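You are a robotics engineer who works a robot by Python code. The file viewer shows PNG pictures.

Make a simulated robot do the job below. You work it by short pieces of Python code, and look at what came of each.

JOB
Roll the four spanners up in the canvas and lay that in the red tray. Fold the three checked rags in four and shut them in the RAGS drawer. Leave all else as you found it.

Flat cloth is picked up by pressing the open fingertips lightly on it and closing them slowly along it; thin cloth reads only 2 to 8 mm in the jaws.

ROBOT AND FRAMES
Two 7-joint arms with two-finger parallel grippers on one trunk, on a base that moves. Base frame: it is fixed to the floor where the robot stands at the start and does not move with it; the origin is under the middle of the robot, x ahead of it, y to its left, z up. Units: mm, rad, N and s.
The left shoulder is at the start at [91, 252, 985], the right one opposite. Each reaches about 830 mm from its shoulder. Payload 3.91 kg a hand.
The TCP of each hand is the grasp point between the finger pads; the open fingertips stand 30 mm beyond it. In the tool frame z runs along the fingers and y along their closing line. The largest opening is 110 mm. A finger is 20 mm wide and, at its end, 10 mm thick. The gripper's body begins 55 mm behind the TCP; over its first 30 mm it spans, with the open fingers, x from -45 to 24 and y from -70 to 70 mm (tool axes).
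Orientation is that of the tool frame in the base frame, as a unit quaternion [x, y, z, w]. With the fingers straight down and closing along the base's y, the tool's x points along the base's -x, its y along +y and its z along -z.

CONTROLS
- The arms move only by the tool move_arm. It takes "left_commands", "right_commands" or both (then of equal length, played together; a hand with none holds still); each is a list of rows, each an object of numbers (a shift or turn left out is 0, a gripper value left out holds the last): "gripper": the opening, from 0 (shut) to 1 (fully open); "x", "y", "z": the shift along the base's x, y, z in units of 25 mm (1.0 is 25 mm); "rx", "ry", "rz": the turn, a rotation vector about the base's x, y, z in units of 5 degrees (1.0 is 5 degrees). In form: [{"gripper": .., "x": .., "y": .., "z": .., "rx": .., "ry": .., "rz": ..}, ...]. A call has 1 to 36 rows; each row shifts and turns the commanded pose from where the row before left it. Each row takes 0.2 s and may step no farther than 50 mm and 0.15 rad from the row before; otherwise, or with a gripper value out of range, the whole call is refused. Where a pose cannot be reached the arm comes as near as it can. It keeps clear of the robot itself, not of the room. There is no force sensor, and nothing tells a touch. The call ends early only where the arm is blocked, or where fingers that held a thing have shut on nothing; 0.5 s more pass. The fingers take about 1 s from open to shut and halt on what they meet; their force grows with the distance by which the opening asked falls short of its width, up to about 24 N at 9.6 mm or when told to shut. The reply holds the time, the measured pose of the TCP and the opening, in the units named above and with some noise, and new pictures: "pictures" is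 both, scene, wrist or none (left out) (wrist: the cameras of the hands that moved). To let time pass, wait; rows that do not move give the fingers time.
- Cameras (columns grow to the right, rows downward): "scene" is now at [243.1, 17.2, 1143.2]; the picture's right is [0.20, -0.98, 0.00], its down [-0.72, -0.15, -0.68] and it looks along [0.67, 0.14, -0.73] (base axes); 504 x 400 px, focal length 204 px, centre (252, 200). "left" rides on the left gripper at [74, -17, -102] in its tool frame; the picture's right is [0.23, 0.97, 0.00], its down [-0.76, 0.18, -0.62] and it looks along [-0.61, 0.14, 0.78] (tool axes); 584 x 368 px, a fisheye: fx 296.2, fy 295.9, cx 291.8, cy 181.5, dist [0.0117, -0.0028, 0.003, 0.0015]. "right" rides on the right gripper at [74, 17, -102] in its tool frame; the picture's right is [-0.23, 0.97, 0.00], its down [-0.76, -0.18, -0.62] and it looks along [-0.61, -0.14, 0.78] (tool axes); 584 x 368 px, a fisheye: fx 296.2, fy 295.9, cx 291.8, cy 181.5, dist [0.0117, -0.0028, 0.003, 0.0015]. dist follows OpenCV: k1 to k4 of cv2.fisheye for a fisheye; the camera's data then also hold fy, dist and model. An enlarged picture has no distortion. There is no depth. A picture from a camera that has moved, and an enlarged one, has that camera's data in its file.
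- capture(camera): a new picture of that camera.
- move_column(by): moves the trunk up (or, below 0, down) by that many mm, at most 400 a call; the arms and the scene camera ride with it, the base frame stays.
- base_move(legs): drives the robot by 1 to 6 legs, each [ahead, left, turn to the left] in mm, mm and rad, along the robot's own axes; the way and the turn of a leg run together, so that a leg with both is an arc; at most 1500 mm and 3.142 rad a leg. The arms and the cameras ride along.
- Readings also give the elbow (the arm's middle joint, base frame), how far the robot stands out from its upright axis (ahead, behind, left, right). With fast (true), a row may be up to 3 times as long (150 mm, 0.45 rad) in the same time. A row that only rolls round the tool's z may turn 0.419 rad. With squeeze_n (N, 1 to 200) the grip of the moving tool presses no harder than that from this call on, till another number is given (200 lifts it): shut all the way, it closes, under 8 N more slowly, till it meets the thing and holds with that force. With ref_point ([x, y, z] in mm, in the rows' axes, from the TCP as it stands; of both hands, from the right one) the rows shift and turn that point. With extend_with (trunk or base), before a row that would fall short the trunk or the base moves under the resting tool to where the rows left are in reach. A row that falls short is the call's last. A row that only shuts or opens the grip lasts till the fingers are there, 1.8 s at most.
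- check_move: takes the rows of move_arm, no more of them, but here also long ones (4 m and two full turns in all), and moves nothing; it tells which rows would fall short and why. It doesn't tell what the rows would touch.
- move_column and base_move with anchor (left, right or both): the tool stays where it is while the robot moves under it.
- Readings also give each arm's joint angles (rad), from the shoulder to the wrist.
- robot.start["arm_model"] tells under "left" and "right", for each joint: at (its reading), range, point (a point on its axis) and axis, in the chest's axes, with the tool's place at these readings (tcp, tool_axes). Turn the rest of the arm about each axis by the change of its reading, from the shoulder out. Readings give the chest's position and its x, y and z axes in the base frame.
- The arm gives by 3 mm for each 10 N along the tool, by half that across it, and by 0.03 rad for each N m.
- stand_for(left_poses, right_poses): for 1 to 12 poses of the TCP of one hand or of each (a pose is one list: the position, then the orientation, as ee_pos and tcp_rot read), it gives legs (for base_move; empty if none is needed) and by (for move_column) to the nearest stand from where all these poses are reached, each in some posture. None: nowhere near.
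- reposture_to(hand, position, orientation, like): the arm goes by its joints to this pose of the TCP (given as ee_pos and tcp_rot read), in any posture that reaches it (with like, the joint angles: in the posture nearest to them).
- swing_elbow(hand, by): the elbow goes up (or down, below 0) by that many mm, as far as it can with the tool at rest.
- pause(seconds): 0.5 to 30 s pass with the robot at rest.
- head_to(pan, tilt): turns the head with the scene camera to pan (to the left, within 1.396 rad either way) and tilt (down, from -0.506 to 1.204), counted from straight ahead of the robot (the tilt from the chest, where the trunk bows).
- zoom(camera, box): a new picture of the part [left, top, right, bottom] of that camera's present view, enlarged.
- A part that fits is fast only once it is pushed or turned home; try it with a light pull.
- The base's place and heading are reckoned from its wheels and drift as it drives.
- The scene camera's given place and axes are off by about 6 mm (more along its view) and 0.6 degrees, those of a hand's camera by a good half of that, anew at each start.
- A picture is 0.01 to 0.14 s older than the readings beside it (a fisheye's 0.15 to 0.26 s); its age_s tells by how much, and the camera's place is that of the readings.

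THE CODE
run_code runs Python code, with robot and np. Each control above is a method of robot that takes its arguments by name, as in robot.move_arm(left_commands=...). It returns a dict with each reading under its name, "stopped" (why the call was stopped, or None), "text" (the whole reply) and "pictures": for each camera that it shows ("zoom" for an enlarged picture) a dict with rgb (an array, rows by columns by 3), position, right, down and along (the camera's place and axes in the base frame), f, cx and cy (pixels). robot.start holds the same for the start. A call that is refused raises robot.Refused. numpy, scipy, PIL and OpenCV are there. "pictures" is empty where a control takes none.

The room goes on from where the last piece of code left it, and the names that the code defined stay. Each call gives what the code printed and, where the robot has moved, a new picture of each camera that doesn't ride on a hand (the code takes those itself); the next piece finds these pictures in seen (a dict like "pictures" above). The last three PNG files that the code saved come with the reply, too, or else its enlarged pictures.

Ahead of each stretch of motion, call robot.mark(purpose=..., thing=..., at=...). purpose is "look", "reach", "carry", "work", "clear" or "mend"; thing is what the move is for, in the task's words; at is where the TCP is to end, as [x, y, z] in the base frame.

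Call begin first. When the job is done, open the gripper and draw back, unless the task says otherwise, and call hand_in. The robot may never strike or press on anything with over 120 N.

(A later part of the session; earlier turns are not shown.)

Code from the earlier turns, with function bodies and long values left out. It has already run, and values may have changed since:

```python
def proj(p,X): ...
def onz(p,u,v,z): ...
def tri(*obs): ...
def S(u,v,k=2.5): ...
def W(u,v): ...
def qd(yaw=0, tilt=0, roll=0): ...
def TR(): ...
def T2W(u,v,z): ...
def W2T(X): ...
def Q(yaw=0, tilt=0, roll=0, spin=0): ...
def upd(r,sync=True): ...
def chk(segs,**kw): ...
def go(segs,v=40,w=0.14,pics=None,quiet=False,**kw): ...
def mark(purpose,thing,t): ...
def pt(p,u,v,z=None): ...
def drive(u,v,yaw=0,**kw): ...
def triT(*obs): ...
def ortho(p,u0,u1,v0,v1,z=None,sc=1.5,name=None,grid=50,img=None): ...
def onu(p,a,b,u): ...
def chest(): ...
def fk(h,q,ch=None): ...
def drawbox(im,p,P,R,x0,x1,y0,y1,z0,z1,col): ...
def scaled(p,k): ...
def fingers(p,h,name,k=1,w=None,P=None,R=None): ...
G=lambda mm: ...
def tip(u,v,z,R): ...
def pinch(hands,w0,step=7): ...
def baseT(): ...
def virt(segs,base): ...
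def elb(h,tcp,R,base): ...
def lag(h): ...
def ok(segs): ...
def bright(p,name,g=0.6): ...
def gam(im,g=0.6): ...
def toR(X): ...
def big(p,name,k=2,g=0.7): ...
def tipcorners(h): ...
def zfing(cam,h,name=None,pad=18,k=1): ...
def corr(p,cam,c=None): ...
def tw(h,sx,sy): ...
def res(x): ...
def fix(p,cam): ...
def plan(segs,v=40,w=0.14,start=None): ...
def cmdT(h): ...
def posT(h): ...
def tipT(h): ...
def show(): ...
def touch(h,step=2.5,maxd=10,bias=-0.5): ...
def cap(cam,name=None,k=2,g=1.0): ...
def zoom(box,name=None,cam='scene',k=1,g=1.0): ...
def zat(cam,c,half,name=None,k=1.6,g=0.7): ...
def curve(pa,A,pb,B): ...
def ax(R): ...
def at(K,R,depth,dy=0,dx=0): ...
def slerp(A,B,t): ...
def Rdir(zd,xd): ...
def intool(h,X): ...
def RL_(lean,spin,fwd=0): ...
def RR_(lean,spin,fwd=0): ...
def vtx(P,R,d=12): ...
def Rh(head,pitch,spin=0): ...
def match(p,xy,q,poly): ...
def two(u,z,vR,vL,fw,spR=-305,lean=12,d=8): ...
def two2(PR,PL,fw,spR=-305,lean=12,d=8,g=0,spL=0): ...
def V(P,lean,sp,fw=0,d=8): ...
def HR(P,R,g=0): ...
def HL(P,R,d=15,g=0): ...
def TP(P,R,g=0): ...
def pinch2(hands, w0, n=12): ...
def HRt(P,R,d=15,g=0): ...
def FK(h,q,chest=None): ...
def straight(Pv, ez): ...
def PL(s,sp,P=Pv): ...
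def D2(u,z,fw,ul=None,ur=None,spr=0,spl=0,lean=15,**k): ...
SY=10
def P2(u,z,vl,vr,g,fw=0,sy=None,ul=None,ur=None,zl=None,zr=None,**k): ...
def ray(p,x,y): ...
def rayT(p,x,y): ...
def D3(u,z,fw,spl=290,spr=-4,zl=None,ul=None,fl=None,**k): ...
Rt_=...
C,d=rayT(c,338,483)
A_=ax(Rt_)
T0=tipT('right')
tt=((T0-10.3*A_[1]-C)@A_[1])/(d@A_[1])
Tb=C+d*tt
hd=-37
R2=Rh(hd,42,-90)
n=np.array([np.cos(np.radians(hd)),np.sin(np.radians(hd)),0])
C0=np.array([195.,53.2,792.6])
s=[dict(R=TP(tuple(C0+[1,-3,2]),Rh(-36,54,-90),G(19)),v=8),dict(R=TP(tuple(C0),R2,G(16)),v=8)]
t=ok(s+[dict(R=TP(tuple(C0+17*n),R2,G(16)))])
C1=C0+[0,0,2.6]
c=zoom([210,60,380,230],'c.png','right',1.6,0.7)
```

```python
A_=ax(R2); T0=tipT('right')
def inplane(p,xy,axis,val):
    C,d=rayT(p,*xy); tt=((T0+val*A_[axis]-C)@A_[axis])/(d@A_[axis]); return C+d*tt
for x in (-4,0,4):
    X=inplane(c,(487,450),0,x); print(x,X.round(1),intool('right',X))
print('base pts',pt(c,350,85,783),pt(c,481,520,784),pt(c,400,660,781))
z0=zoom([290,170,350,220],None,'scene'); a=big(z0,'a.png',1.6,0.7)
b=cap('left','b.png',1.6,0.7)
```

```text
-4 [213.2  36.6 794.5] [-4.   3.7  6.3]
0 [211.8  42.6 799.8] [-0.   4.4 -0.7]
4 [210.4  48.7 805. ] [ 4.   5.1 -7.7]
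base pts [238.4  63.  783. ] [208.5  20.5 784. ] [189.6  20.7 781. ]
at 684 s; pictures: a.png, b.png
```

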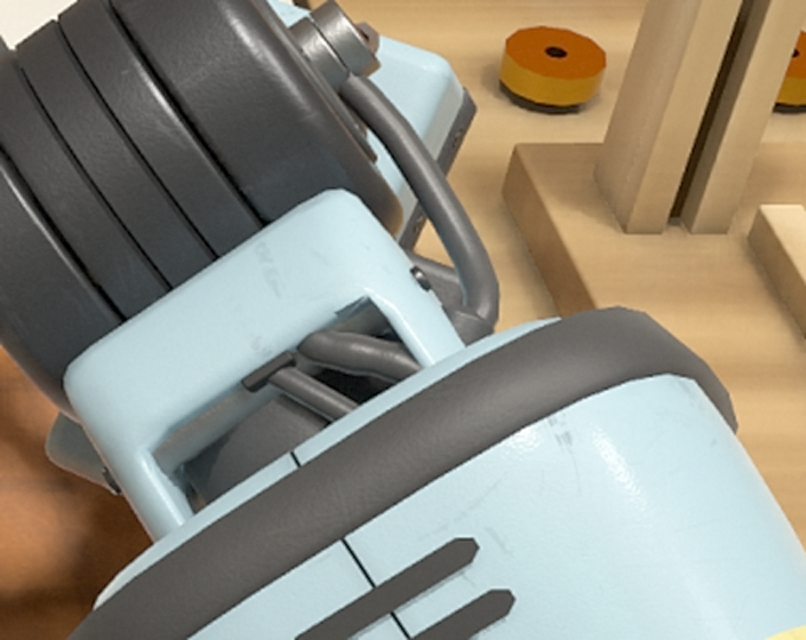

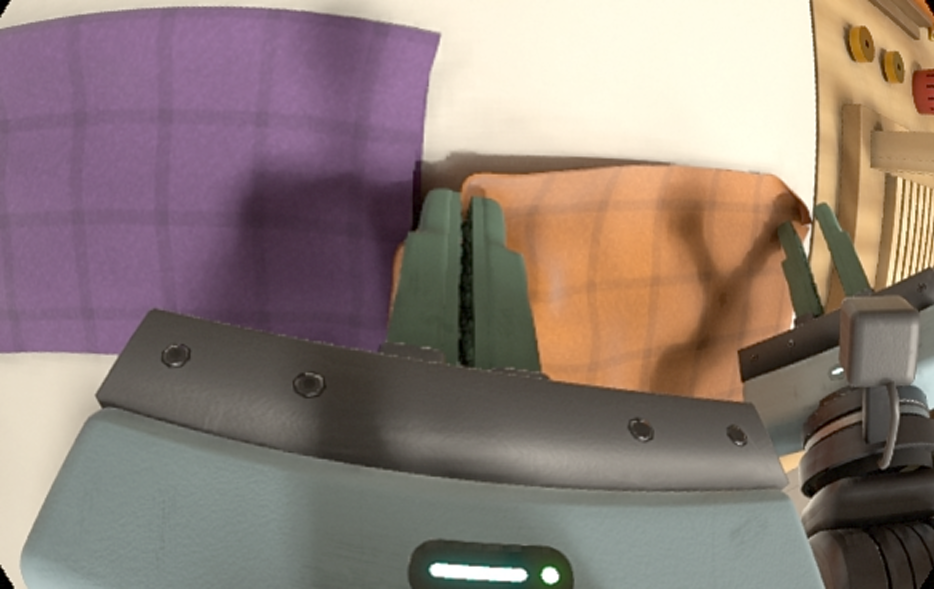

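```python
b=zoom([470,100,540,170],'b.png','left',1.6,0.8)
```

```text
at 684 s; pictures: b.png
```

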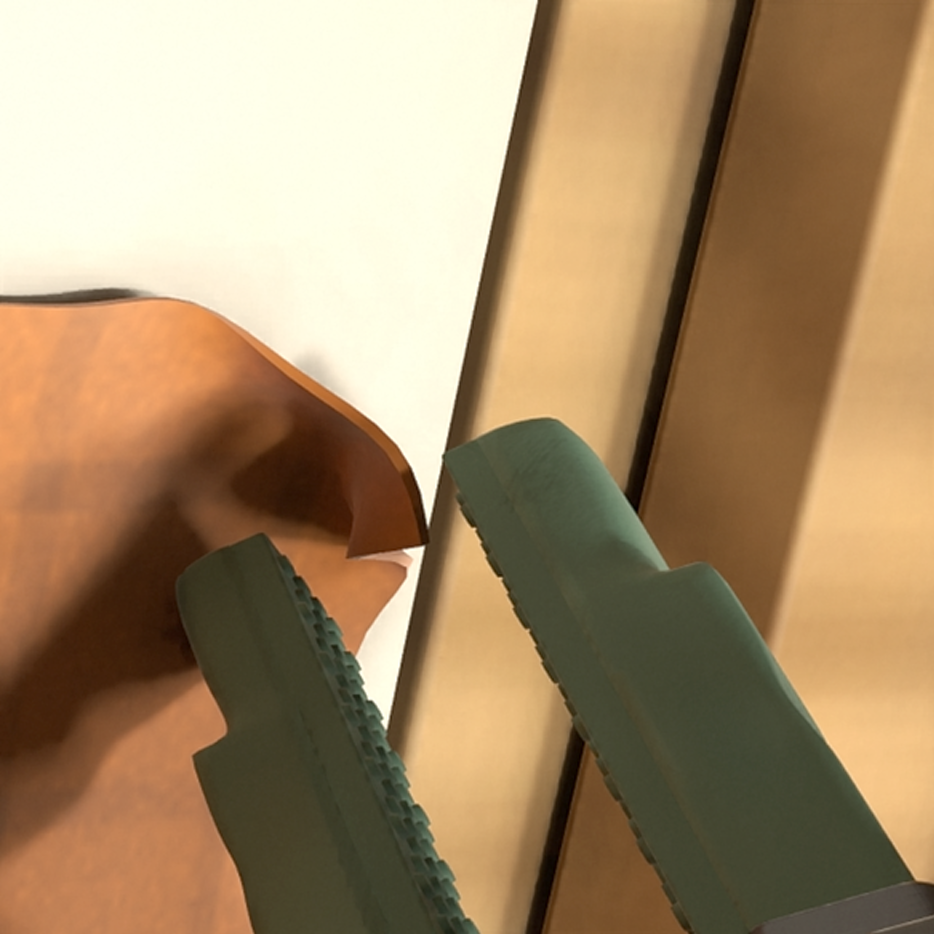

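```python
F1,e1=triT((c,517,345),(b,445,457)); F2,e2=triT((c,343,386),(b,265,535)); Tb,e3=triT((c,487,450),(b,428,543))
for nme,X,e in (('upper',F1,e1),('lower',F2,e2),('tab',Tb,e3)): print(nme,X,e,intool('right',X))
print(triT((c,487,350),(b,412,470)),triT((c,424,462),(b,348,558)),triT((c,481,520),(b,411,560)),triT((c,355,90),(b,215,313)))
```

```text
upper [220.4  48.3 801.2] [1.7, 1.7] [9.7 7.9 0.9]
lower [211.2  52.2 785.6] [1.6, 1.6] [  7.3 -10.2   4.2]
tab [210.7  42.7 797.9] [1.9, 1.9] [-0.6  2.4 -0.1]
(array([218.9,  49.2, 798.6]), [1.7, 1.7]) (array([208.6,  38.7, 787. ]), [1.9, 1.9]) (array([207.6,  20.4, 782.4]), [1.6, 1.6]) (array([236.7,  64.2, 783.8]), [1.5, 1.5])
at 684 s; pictures: none, as the robot has not moved
```

```python
R3=Rh(hd,55,-90)
s=[dict(R=TP((213.5,39.5,793.3),R3,G(16)),n=4)]
t=ok(s); print(t[:200])
if t.startswith('every'):
    go(s)
    c=zoom([230,80,360,210],'c.png','right',1.4,0.7)
    b=zoom([470,100,540,170],'b.png','left',1.4,0.8)
```

```text
every row is in reach
t 685.4  base [-546.4  243.9    0. ] out [780.0, 310.0, 340.0, 310.0]
  left tip [208.5 277.8 818.4] err [0.5 0.6 0.5] w 1.8 elbow [-138.  515. 1013.] q [1.993, 0.141, -1.422, 0.864, 1.279, -1.049, -2.553]
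  right tip [214.3  40.8 794.5] err [0.7 1.2 1.2] w 15.6 elbow [-177.   25.  901.] q [1.566, -0.061, -0.342, 0.932, -0.222, -1.525, 2.471]
at 685 s; pictures: scene, c.png, b.png
```

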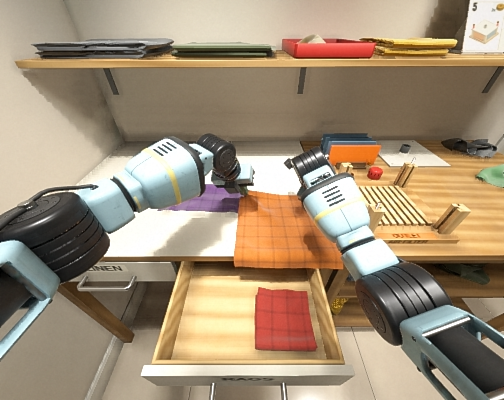

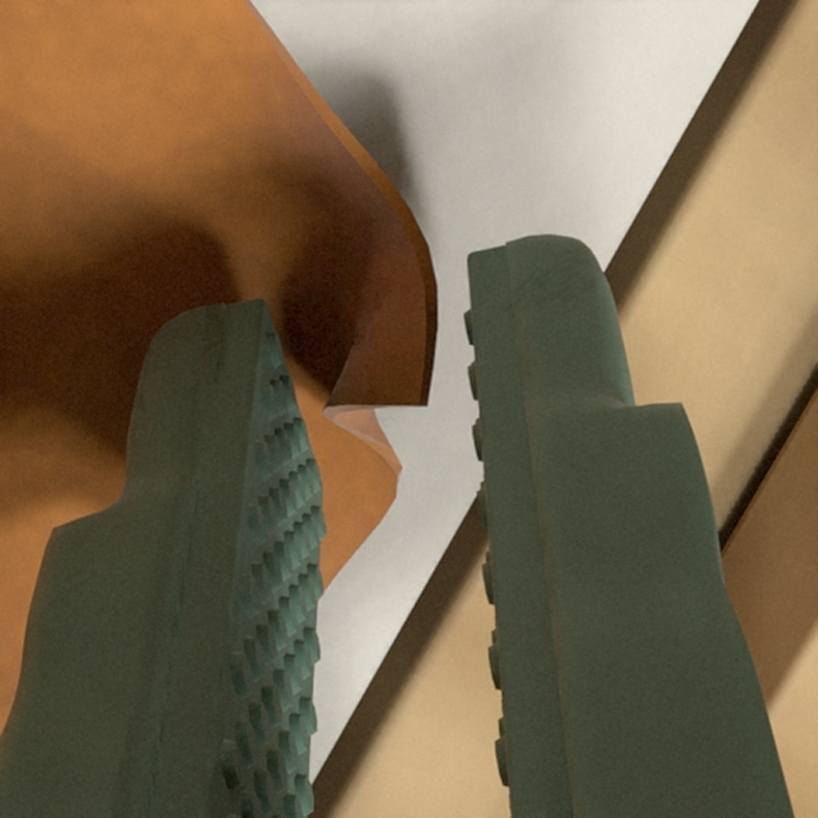

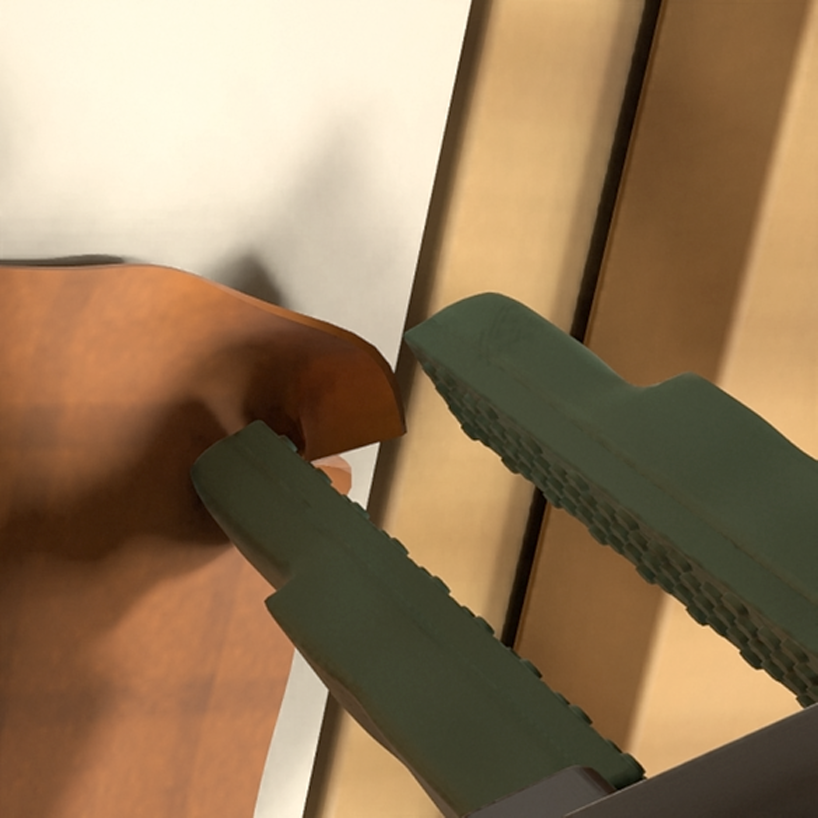

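```python
R4=Rh(hd,68,-90)
s=[dict(R=TP((214.2,39.2,788.8),R4,G(16)),n=4)]
t=ok(s); print(t[:200])
if t.startswith('every'):
    go(s)
    c=zoom([230,80,360,210],'c.png','right',1.4,0.7)
    b=zoom([470,100,540,170],'b.png','left',1.4,0.8)
```

```text
every row is in reach
t 686.6  base [-546.4  243.9    0. ] out [800.0, 310.0, 340.0, 310.0]
  left tip [208.4 277.7 818.4] err [0.4 0.5 0.5] w 1.8 elbow [-138.  515. 1013.] q [1.993, 0.141, -1.422, 0.864, 1.279, -1.049, -2.553]
  right tip [214.7  40.7 790. ] err [0.5 1.4 1.3] w 15.6 elbow [-154.   29.  954.] q [1.735, -0.086, -0.23, 0.628, -0.098, -1.529, 2.402]
at 687 s; pictures: scene, c.png, b.png
```

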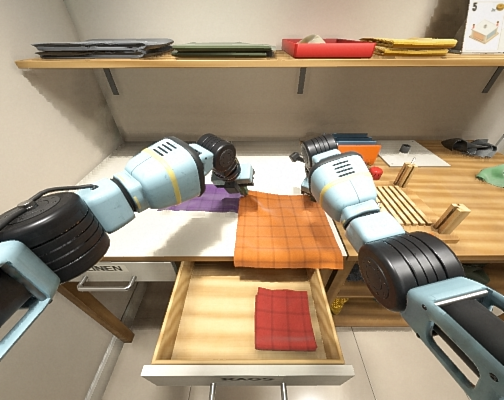

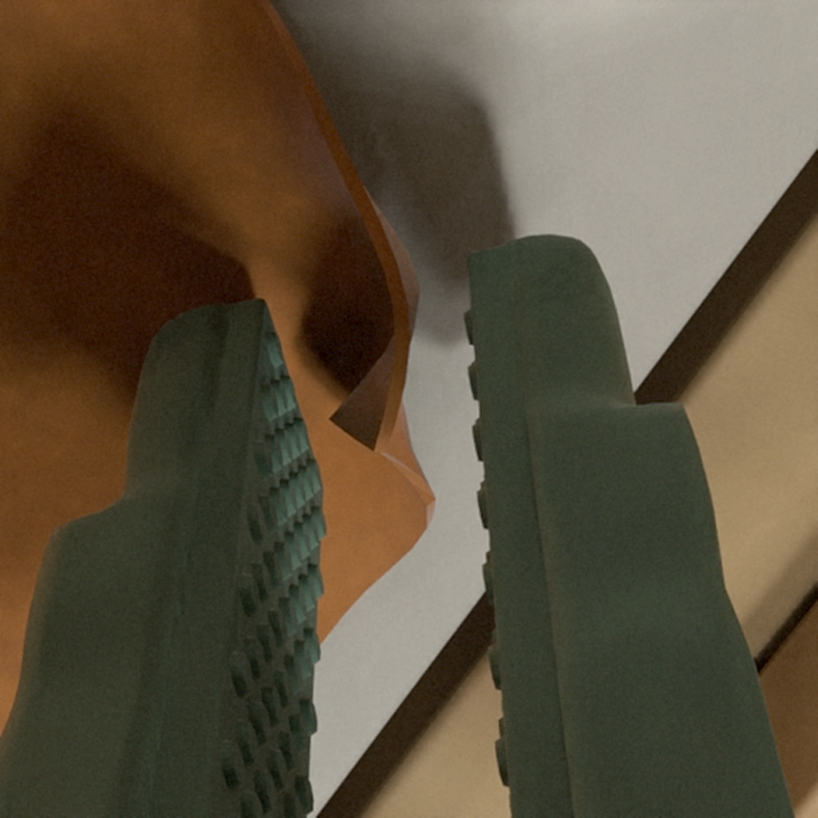

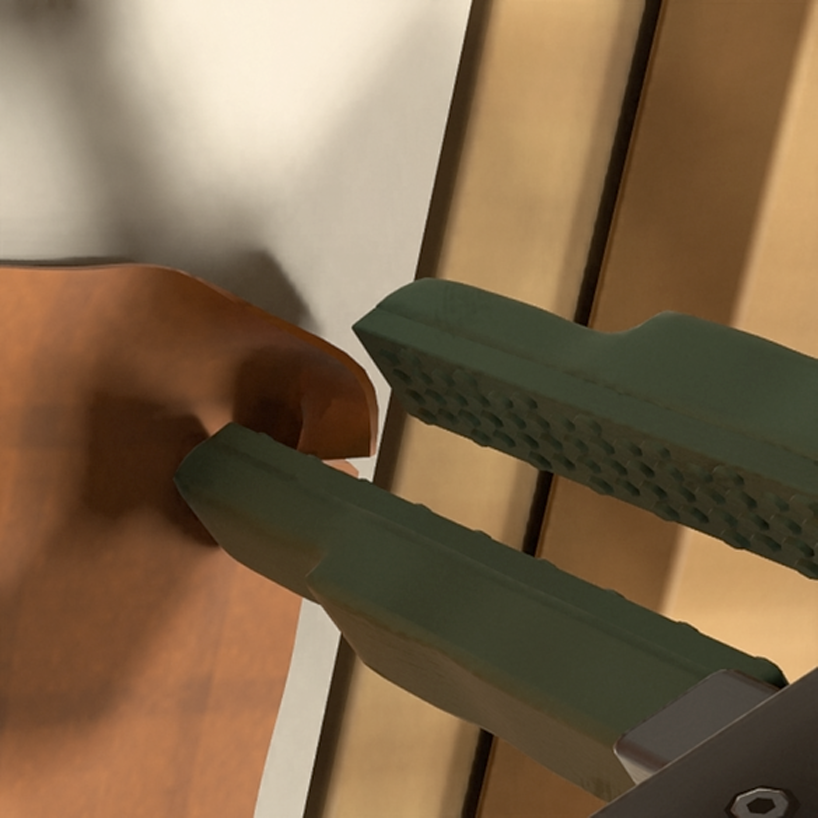

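```python
go([dict(R=TP((214.8,38.8,786.3),R4,G(16)),n=1),dict(R=(None,None,0),n=1)])
c=zoom([230,80,360,210],'c.png','right',1.4,0.7)
b=zoom([470,100,540,170],'b.png','left',1.4,0.8)
```

```text
t 687.3  base [-546.4  243.9    0. ] out [800.0, 310.0, 340.0, 310.0]
  left tip [208.5 277.8 818.4] err [0.5 0.6 0.5] w 1.8 elbow [-138.  515. 1013.] q [1.993, 0.141, -1.422, 0.864, 1.279, -1.049, -2.553]
  right tip [215.7  39.7 787.1] err [1.  0.8 0.9] w 1.9 elbow [-154.   29.  955.] q [1.738, -0.086, -0.23, 0.613, -0.098, -1.517, 2.402]
at 687 s; pictures: scene, c.png, b.png
```

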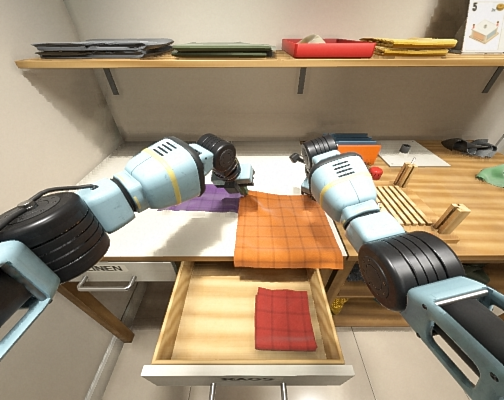

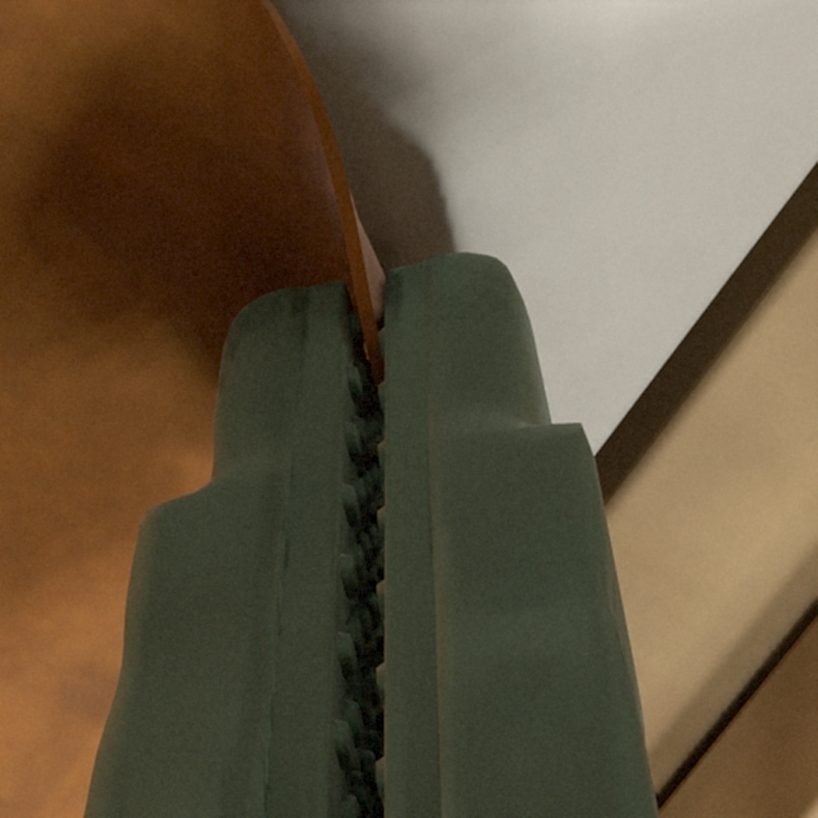

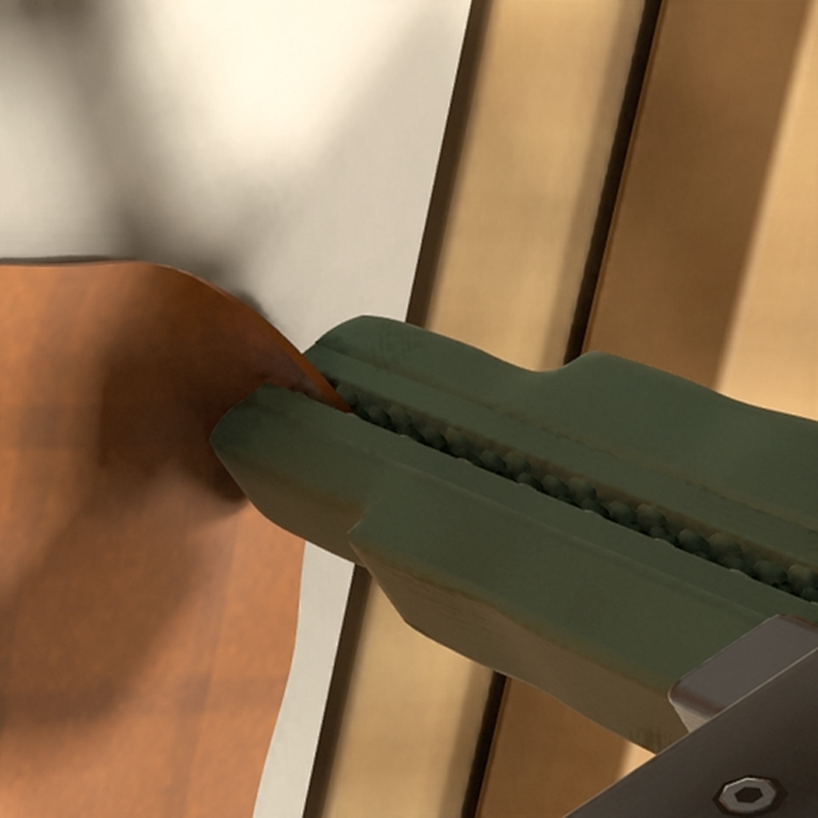

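```python
s=[dict(L=HL((200,283,850),RL_(15,275,27),14),R=HRt((208,36,830),Rh(-30,70,-80),14),v=14),
   dict(L=HL((198,283,885),RL_(15,275,27),14),R=HRt((200,30,880),RR_(2,12,24),14),v=18),
   dict(L=HL((196,283,912),RL_(15,275,27),14),R=HRt((196,27,912),RR_(13,-4,25),14),v=18)]
t=ok(s); print(t[:300])
if t.startswith('every'):
    mark('work','orange rag: fold it in half',vtx((196,27,912),RR_(13,-4,25),14))
    go(s,w=0.12)
    z0=zoom([200,110,380,290],None,'scene'); a=big(z0,'a.png',1.9,0.8)
    ortho(z0,-50,220,-30,340,z=781,sc=2.3,name='o.png');
```

```text
every row is in reach
t 690.0  base [-546.4  243.9    0. ] out [780.0, 310.0, 350.0, 340.0]
  left tip [203.4 279.5 900.4] err [1.3 0.3 0.4] w 1.8 elbow [-135.  523. 1052.] q [2.101, 0.164, -1.361, 0.925, 1.307, -1.189, -2.531]
  right tip [202.5  31.3 901.4] err [0.8 1.1 1.8] w 1.8 elbow [-159.  -34.  940.] q [1.689, 0.094, -0.119, 1.07, 0.38, -1.73, 1.593]
at 690 s; pictures: scene, a.png, o.png
```

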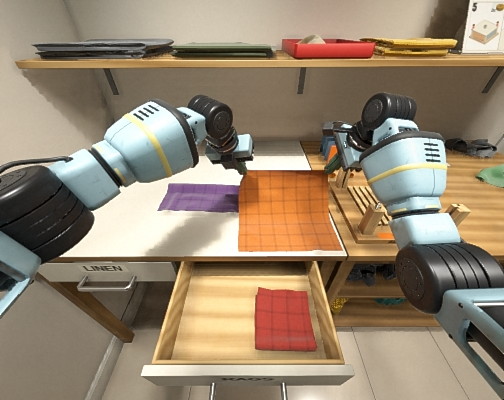

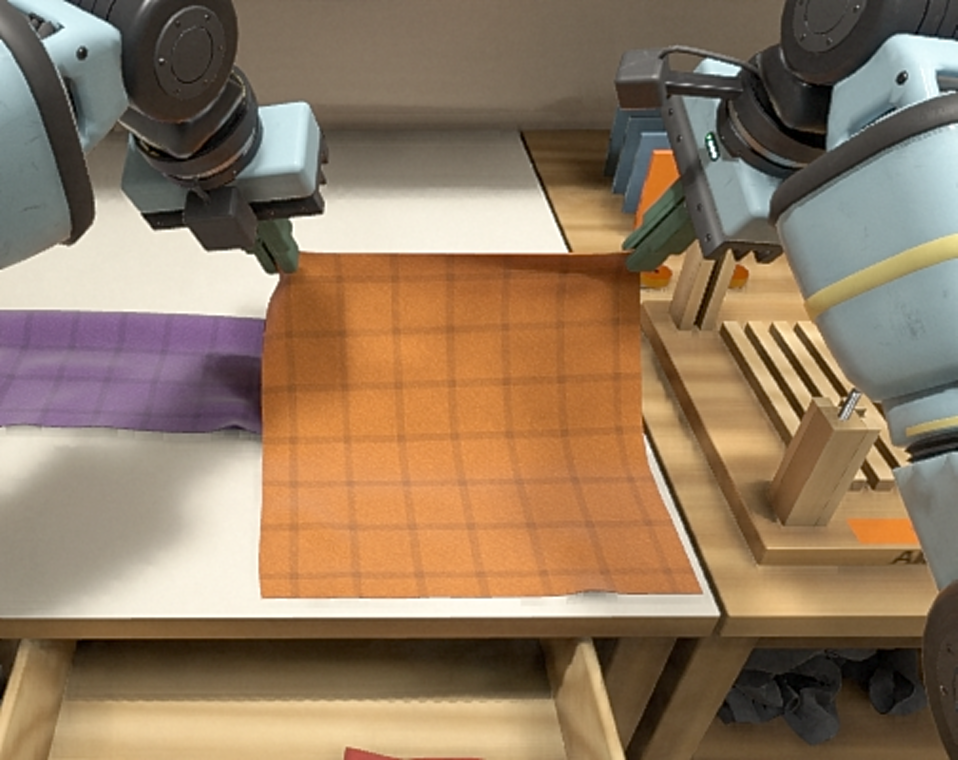

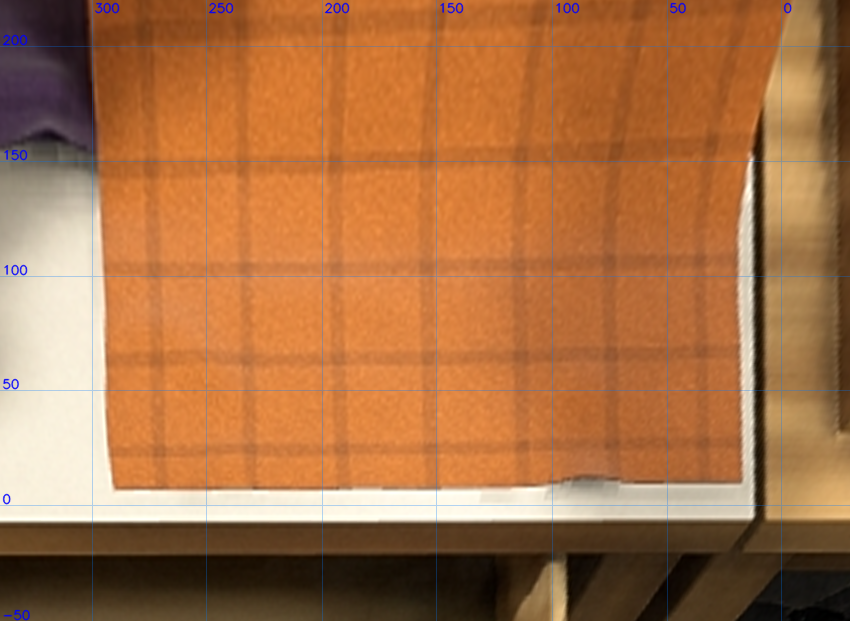

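```python
r=robot.swing_elbow(hand='right',by=130); upd(r,False); print(r['stopped']); show()
vl,vr=282,26
def D4(u,z,fw,spl,spr=-8,ul=None,ur=None,**k):
    return dict(L=HL((u if ul is None else ul,vl,z),RL_(15,spl,fw),14),R=HRt((u if ur is None else ur,vr,z),RR_(15,spr,fw),14),**k)
for spe in (340,330,320):
    s=[D4(158,913,27,280,-6),D4(118,897,30,292),D4(63,855,36,(292+spe)/2),D4(0,808,38,spe,ul=10,ur=13)]
    t=ok(s); print(spe,t[:200])
    if t.startswith('every'): break
```

```text
None
t 692.9  base [-546.4  243.9    0. ] out [780.0, 310.0, 350.0, 470.0]
  left tip [203.2 279.3 900.2] err [1.1 0.2 0.2] w 1.8 elbow [-135.  523. 1052.] q [2.101, 0.164, -1.363, 0.925, 1.307, -1.187, -2.531]
  right tip [202.6  31.3 900.7] err [0.8 1.2 1.1] w 1.8 elbow [-170. -150. 1065.] q [2.154, 0.536, -1.485, 1.073, 1.518, -1.173, 1.991]
340 every row is in reach
at 693 s; pictures: scene
```

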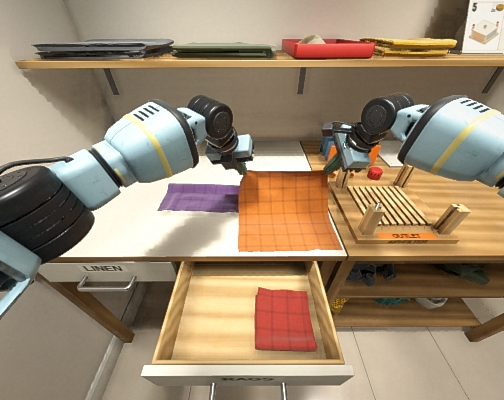

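```python
s=[D4(158,913,27,278,-6),D4(118,897,30,288),D4(63,855,36,306),D4(0,808,38,328,ul=10,ur=13,spr=-10)]
t=ok(s); print(t[:200])
if t.startswith('every'):
    mark('work','orange rag: fold it in half',vtx((13,vr,808),RR_(15,-10,38),14))
    go(s,v=22)
    z0=zoom([200,180,380,290],None,'scene'); a=big(z0,'a.png',1.9,0.8)
    b=cap('left','b.png',1.5,0.9)
    c=cap('right','c.png',1.5,0.7)
```

```text
every row is in reach
t 695.9  base [-546.4  243.9    0. ] out [580.0, 310.0, 450.0, 590.0]
  left tip [ 19.  278.  798.5] err [ 0.8 -0.4  1.2] w 1.8 elbow [-165.  634. 1020.] q [2.033, 0.508, -1.735, 1.972, 0.719, -1.131, -2.548]
  right tip [ 21.8  31.3 798.6] err [0.6 1.6 1.3] w 1.8 elbow [-285. -280. 1014.] q [1.915, 1.049, -1.609, 2.093, 0.845, -0.897, 2.583]
at 696 s; pictures: scene, a.png, b.png, c.png
```

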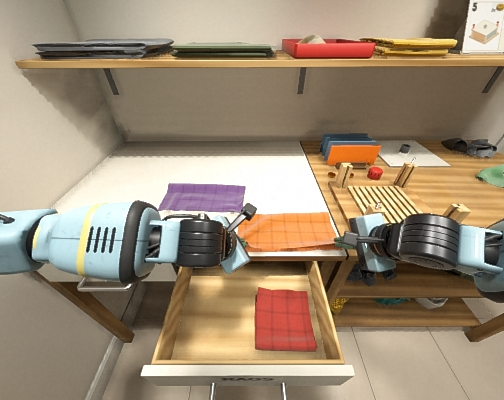

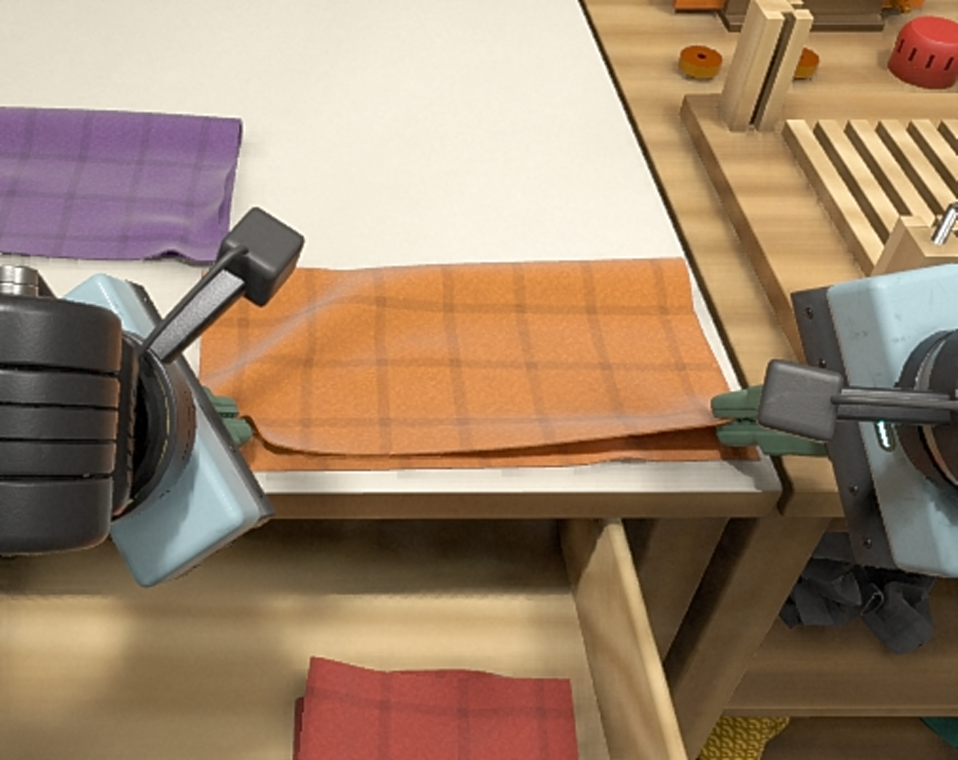

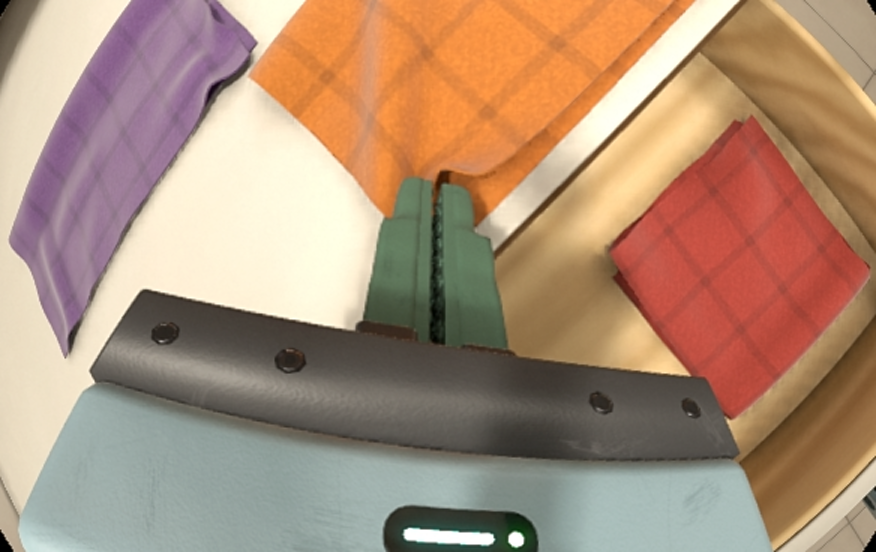

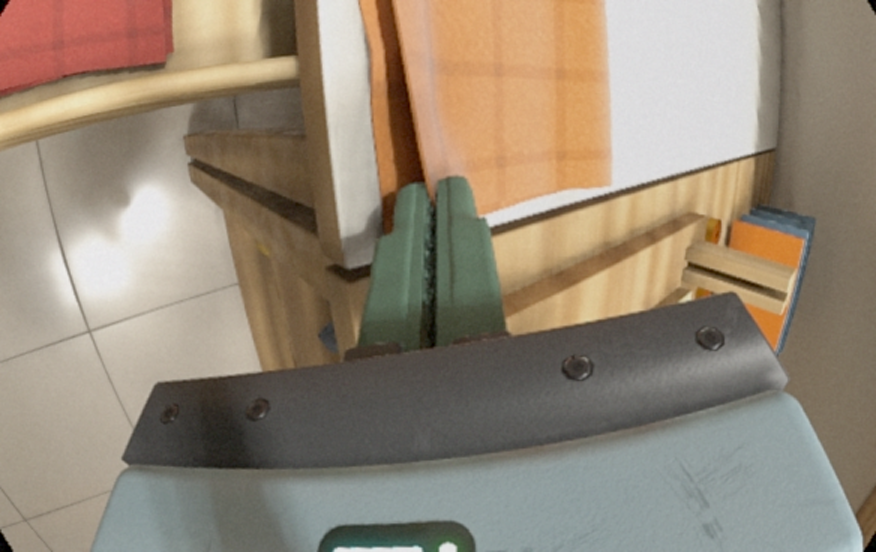

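```python
RLc=RL_(15,328,38); RRc=RR_(15,-10,38)
pl=np.array(cmdT('left')); pr=np.array(cmdT('right'))
zl=ax(RLc)[2]; zr=ax(RRc)[2]
segs=[dict(L=(tuple(pl+[-2,1,-2]),RLc,0),R=(tuple(pr+[-1,-1,-3]),RRc,0),n=1),
      dict(L=(None,None,G(14)),R=(None,None,G(14))),
      dict(L=(tuple(pl-zl*28+[-8,5,-5]),RLc,G(14)),R=(tuple(pr-zr*28+[-7,-5,-7]),RRc,G(14)),v=12),
      dict(L=(tuple(pl-zl*28+[-5,40,55]),RL_(15,300,26),G(30)),R=(tuple(pr-zr*28+[-6,5,55]),RR_(13,-36,26),G(34)),v=30)]
t=ok(segs); print(t[:300])
if t.startswith('every'):
    mark('clear','orange rag',tuple(pr-zr*28+[-6,5,55]))
    go(segs)
    z0=zoom([200,180,380,290],None,'scene')
    a=big(z0,'a.png',1.9,0.8)
    ortho(z0,-50,220,-30,340,z=782,sc=2.3,name='o.png');
```

```text
every row is in reach
t 698.6  base [-546.4  243.9    0. ] out [560.0, 310.0, 500.0, 590.0]
  left tip [ -8.  324.9 871.3] err [ 0.4 -0.6  0.8] w 30.0 elbow [-187.  678. 1049.] q [2.1, 0.66, -1.513, 2.044, 1.164, -1.269, -2.285]
  right tip [ -5.4  27.9 872.4] err [1.  1.6 2.2] w 34.3 elbow [-278. -278. 1062.] q [2.166, 1.042, -1.59, 2.108, 1.292, -1.154, 2.016]
at 699 s; pictures: scene, a.png, o.png
```

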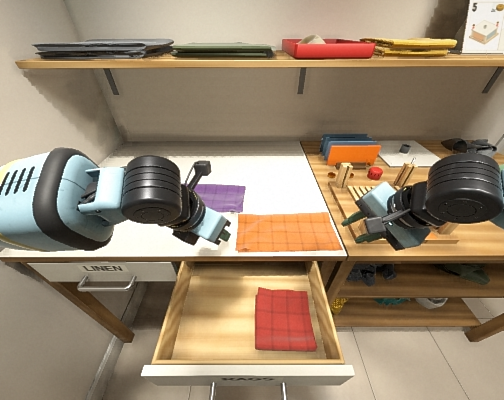

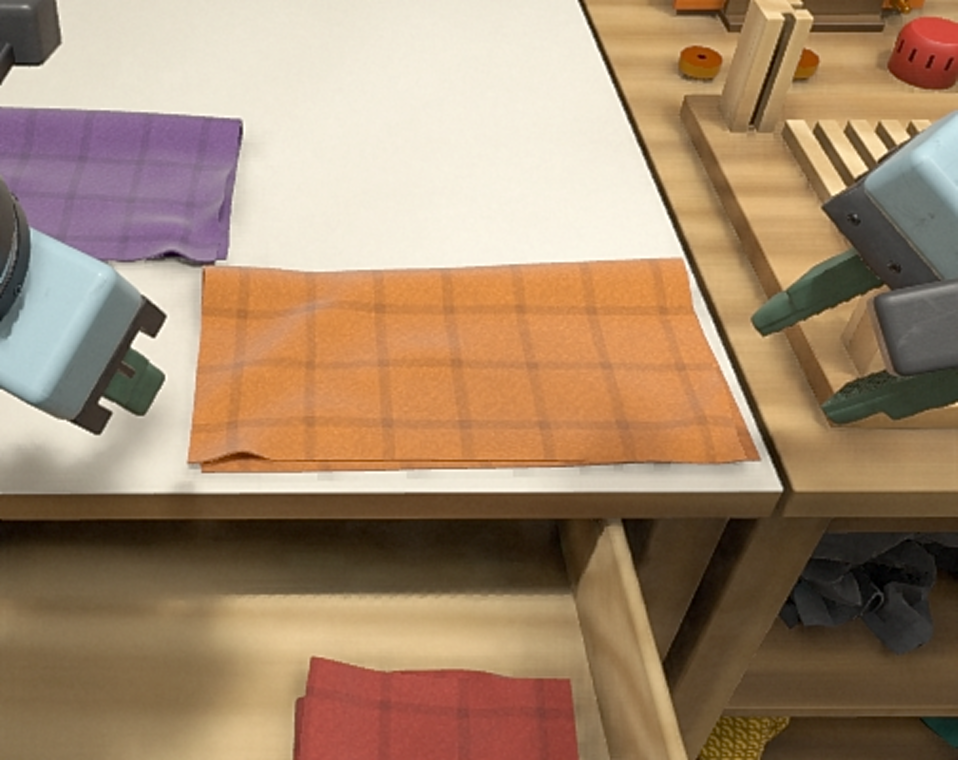

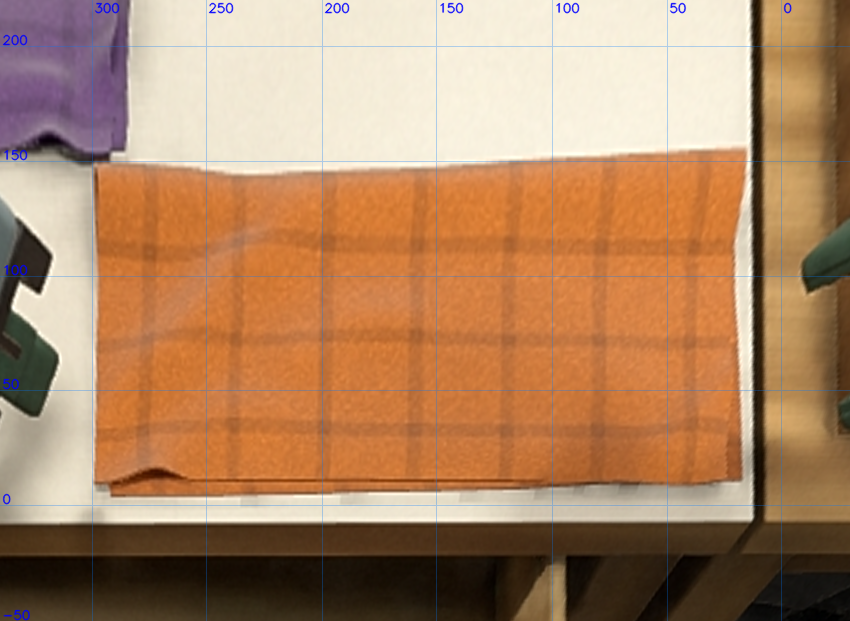

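```python
Rq=RR_(0,-90,0)
sA=[dict(L=TP((30,340,875),RL_(12,235,10),G(60)),R=TP((66,145,825),RR_(2,-85,3),G(105))),dict(R=TP((75,156,792),Rq,1),v=15),dict(R=TP((75,156,780.8),Rq,1),v=6)]
sB=[dict(R=TP((84,149,780.8),RR_(0,-102,0),1)),dict(R=TP((98,149,780.8),RR_(0,-125,0),1)),dict(R=TP((109,158,780.8),RR_(0,-152,0),1)),dict(R=TP((114,174,780.8),RR_(0,-180,0),1))]
t=ok(sA+sB); print(t[:400])
if t.startswith('every'):
    mark('reach','orange rag: middle of the strip',tip(75,156,781,Rq))
    go(sA,v=30,quiet=True); lg=lag('right'); print(tipT('right').round(1),round(lg,1))
    if 1.4<lg<3.5:
        mark('work','orange rag: turn the strip for the second fold',tip(114,174,781,RR_(0,-180,0)))
        go(sB,v=10,w=0.11); print(round(lag('right'),1))
    c=cap('right','c.png',1.6,0.8)
    z0=zoom([190,160,380,290],None,'scene'); a=big(z0,'a.png',1.9,0.8)
    ortho(z0,-60,300,50,330,z=782,sc=2.2,name='o.png');
```

```text
every row is in reach
[ 75.7 157.6 783.2] 2.4
t 705.4  base [-546.4  243.9    0. ] out [730.0, 310.0, 470.0, 320.0]
  left tip [ 31.  339.9 875.5] err [ 0.9 -0.   0.4] w 59.7 elbow [-169.  645. 1041.] q [2.068, 0.545, -1.386, 1.663, 1.461, -1.454, -1.44]
  right tip [114.2 175.6 783.1] err [0.2 1.7 2.3] w 108.1 elbow [-137.   -6. 1036.] q [2.086, 0.087, -1.684, 0.812, 1.611, -1.45, -0.846]
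2.3
at 705 s; pictures: scene, c.png, a.png, o.png
```

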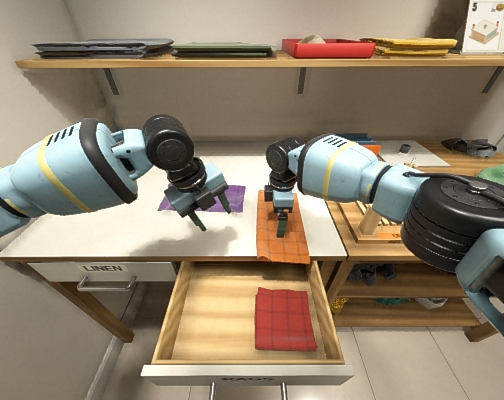

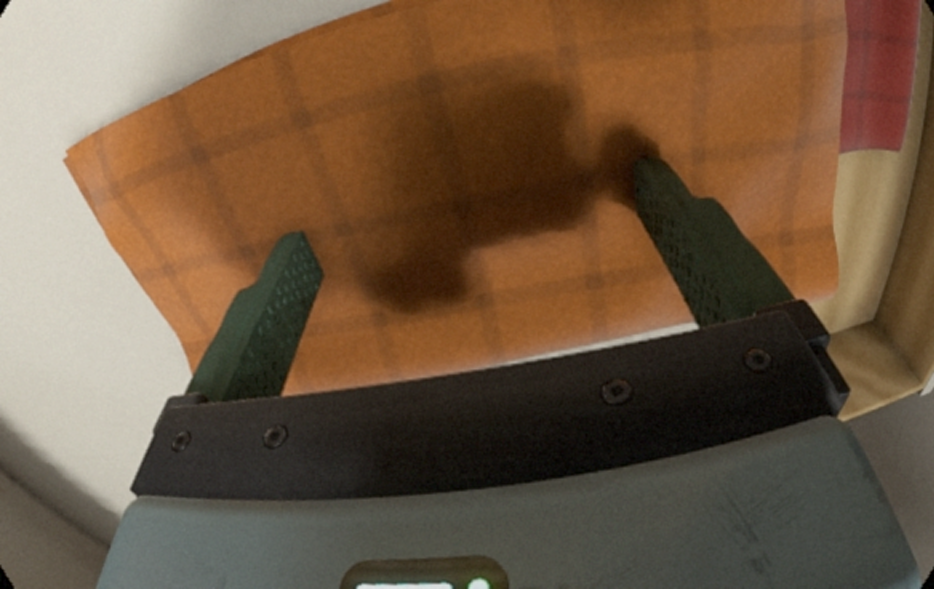

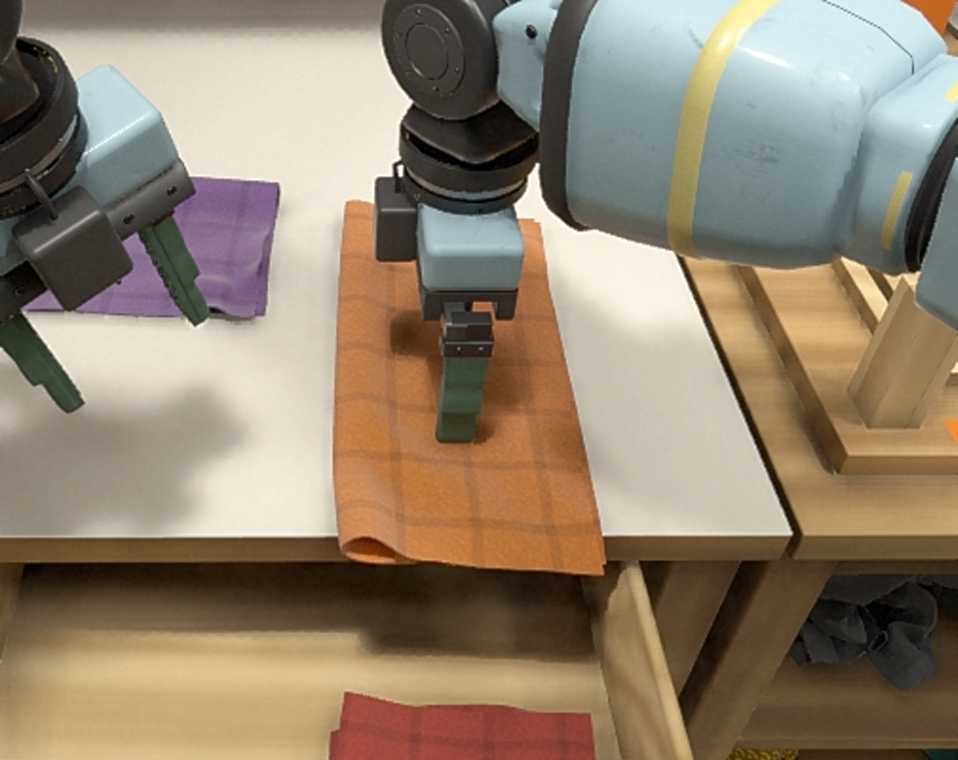

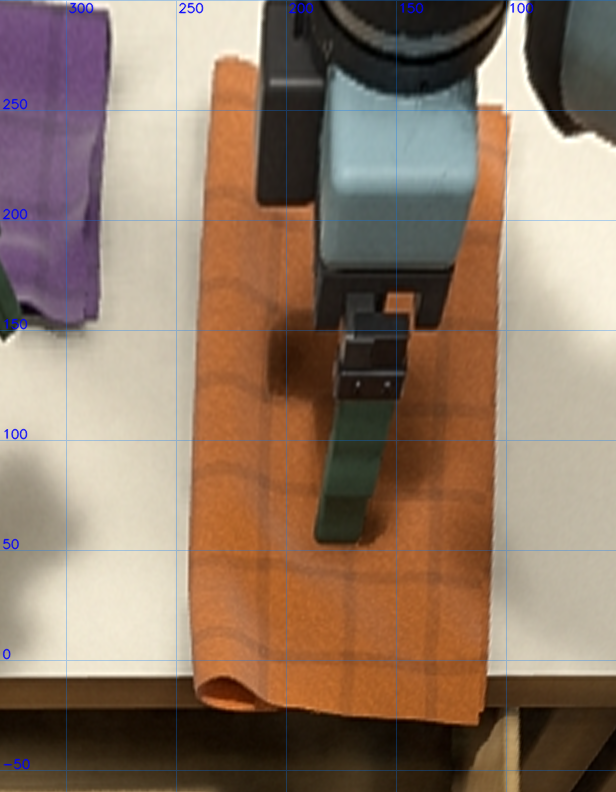

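```python
s=[dict(R=TP((114,172,802),RR_(1,-180,0),1),L=TP((45,325,866),RL_(12,226,8),G(62))),
   dict(R=TP((112,127,806),RR_(SY,-180,0),G(72)),L=TP((92,262,835),RL_(11,195,3),G(70))),
   P2(0,802,218,126,G(72),ul=115,ur=111)]
rest=[P2(113,783,218,126,G(72)),P2(100,912,218,126,0),P2(-33,890,391,297,0),P2(-38,770,391,297,0),P2(-150,681,391,297,0),P2(-178,690,391,297,G(22))]
t=ok(s+rest); print(t[:400])
if t.startswith('every'):
    mark('reach','orange rag: both ends of its middle line',tip(111,126,783,RR_(SY,-180,0)))
    go(s,v=28)
    b=cap('left','b.png',1.6,0.8); c=cap('right','c.png',1.6,0.8)
```

```text
every row is in reach
t 707.8  base [-546.4  243.9    0. ] out [720.0, 310.0, 320.0, 400.0]
  left tip [116. 218. 802.] err [ 1.1  0.1 -0. ] w 71.8 elbow [-145.  419. 1026.] q [2.028, -0.15, -1.393, 0.506, 1.491, -1.464, -0.927]
  right tip [112.  127.4 803.5] err [0.8 1.6 1.6] w 72.2 elbow [-147.  -85. 1035.] q [2.072, 0.33, -1.576, 1.025, 1.658, -1.405, -0.89]
at 708 s; pictures: scene, b.png, c.png
```

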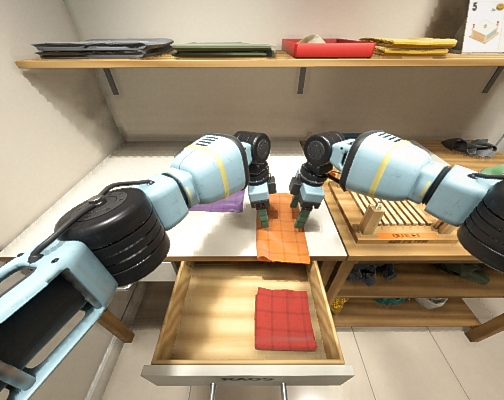

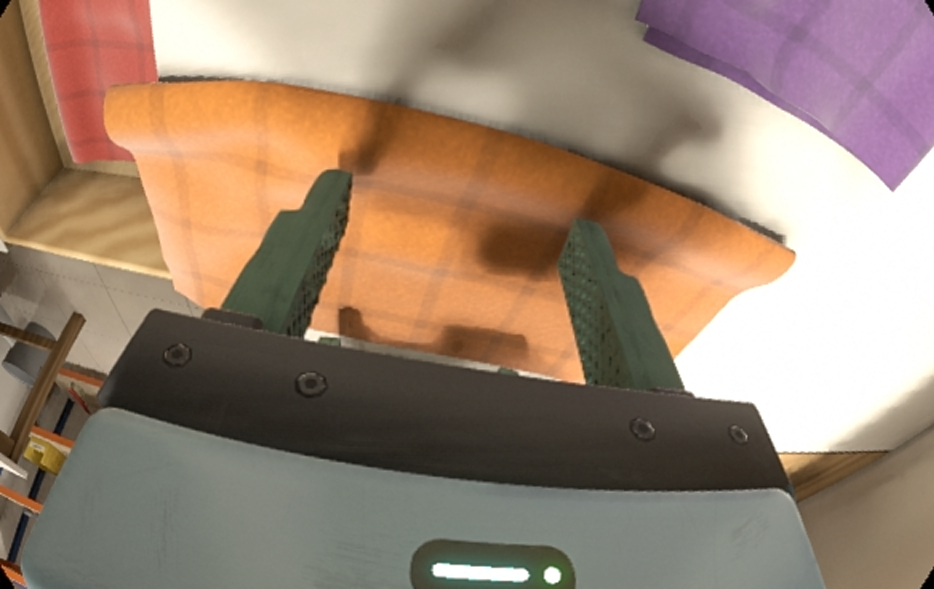

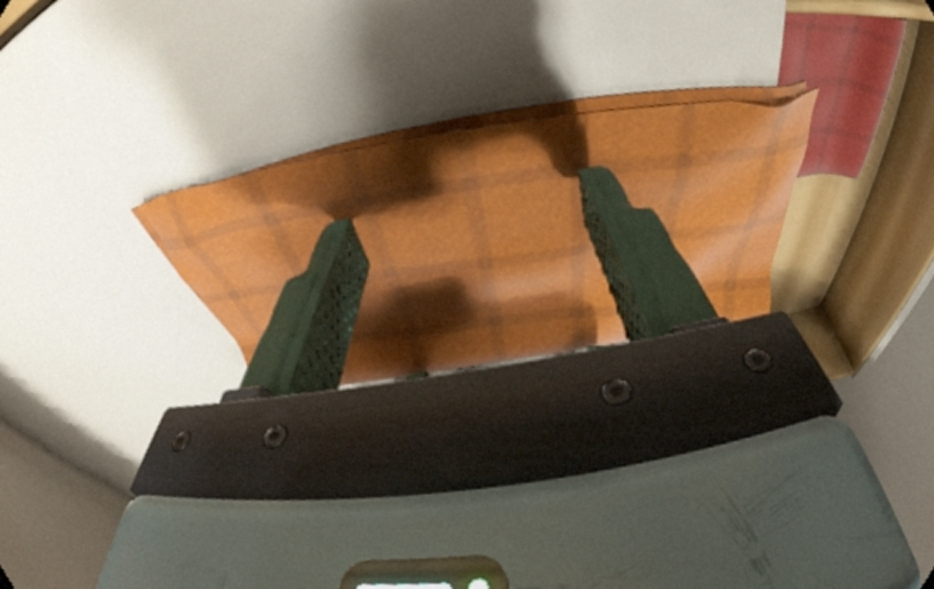

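```python
l1,l2,l3=pt(b,105,97,786),pt(b,795,255,788),pt(b,450,113,786)
r1,r2,r3=pt(c,812,86,780),pt(c,133,208,782),pt(c,470,125,783)
print('L',l1,l2,l3); print('R',r1,r2,r3)
ul=(l1[0]+l2[0])/2-1.0+1; ur=(r1[0]+r2[0])/2-0.8+4; print(ul,ur)
go([P2(0,0,218,126,G(72),ul=ul,ur=ur,zl=782.0,zr=782.5,n=3)],quiet=True)
print(tipT('left').round(1),round(lag('left'),1),tipT('right').round(1),round(lag('right'),1))
```

```text
L [-25. 235. 786.] [260.8 231.2 788. ] [104.7 246.6 786. ]
R [-23.5 108.7 780. ] [246.9  97.5 782. ] [105.4 104.9 783. ]
117.9 114.9
[119.2 217.5 783.2] 1.2 [115.1 127.3 784.9] 2.5
at 709 s; pictures: scene
```

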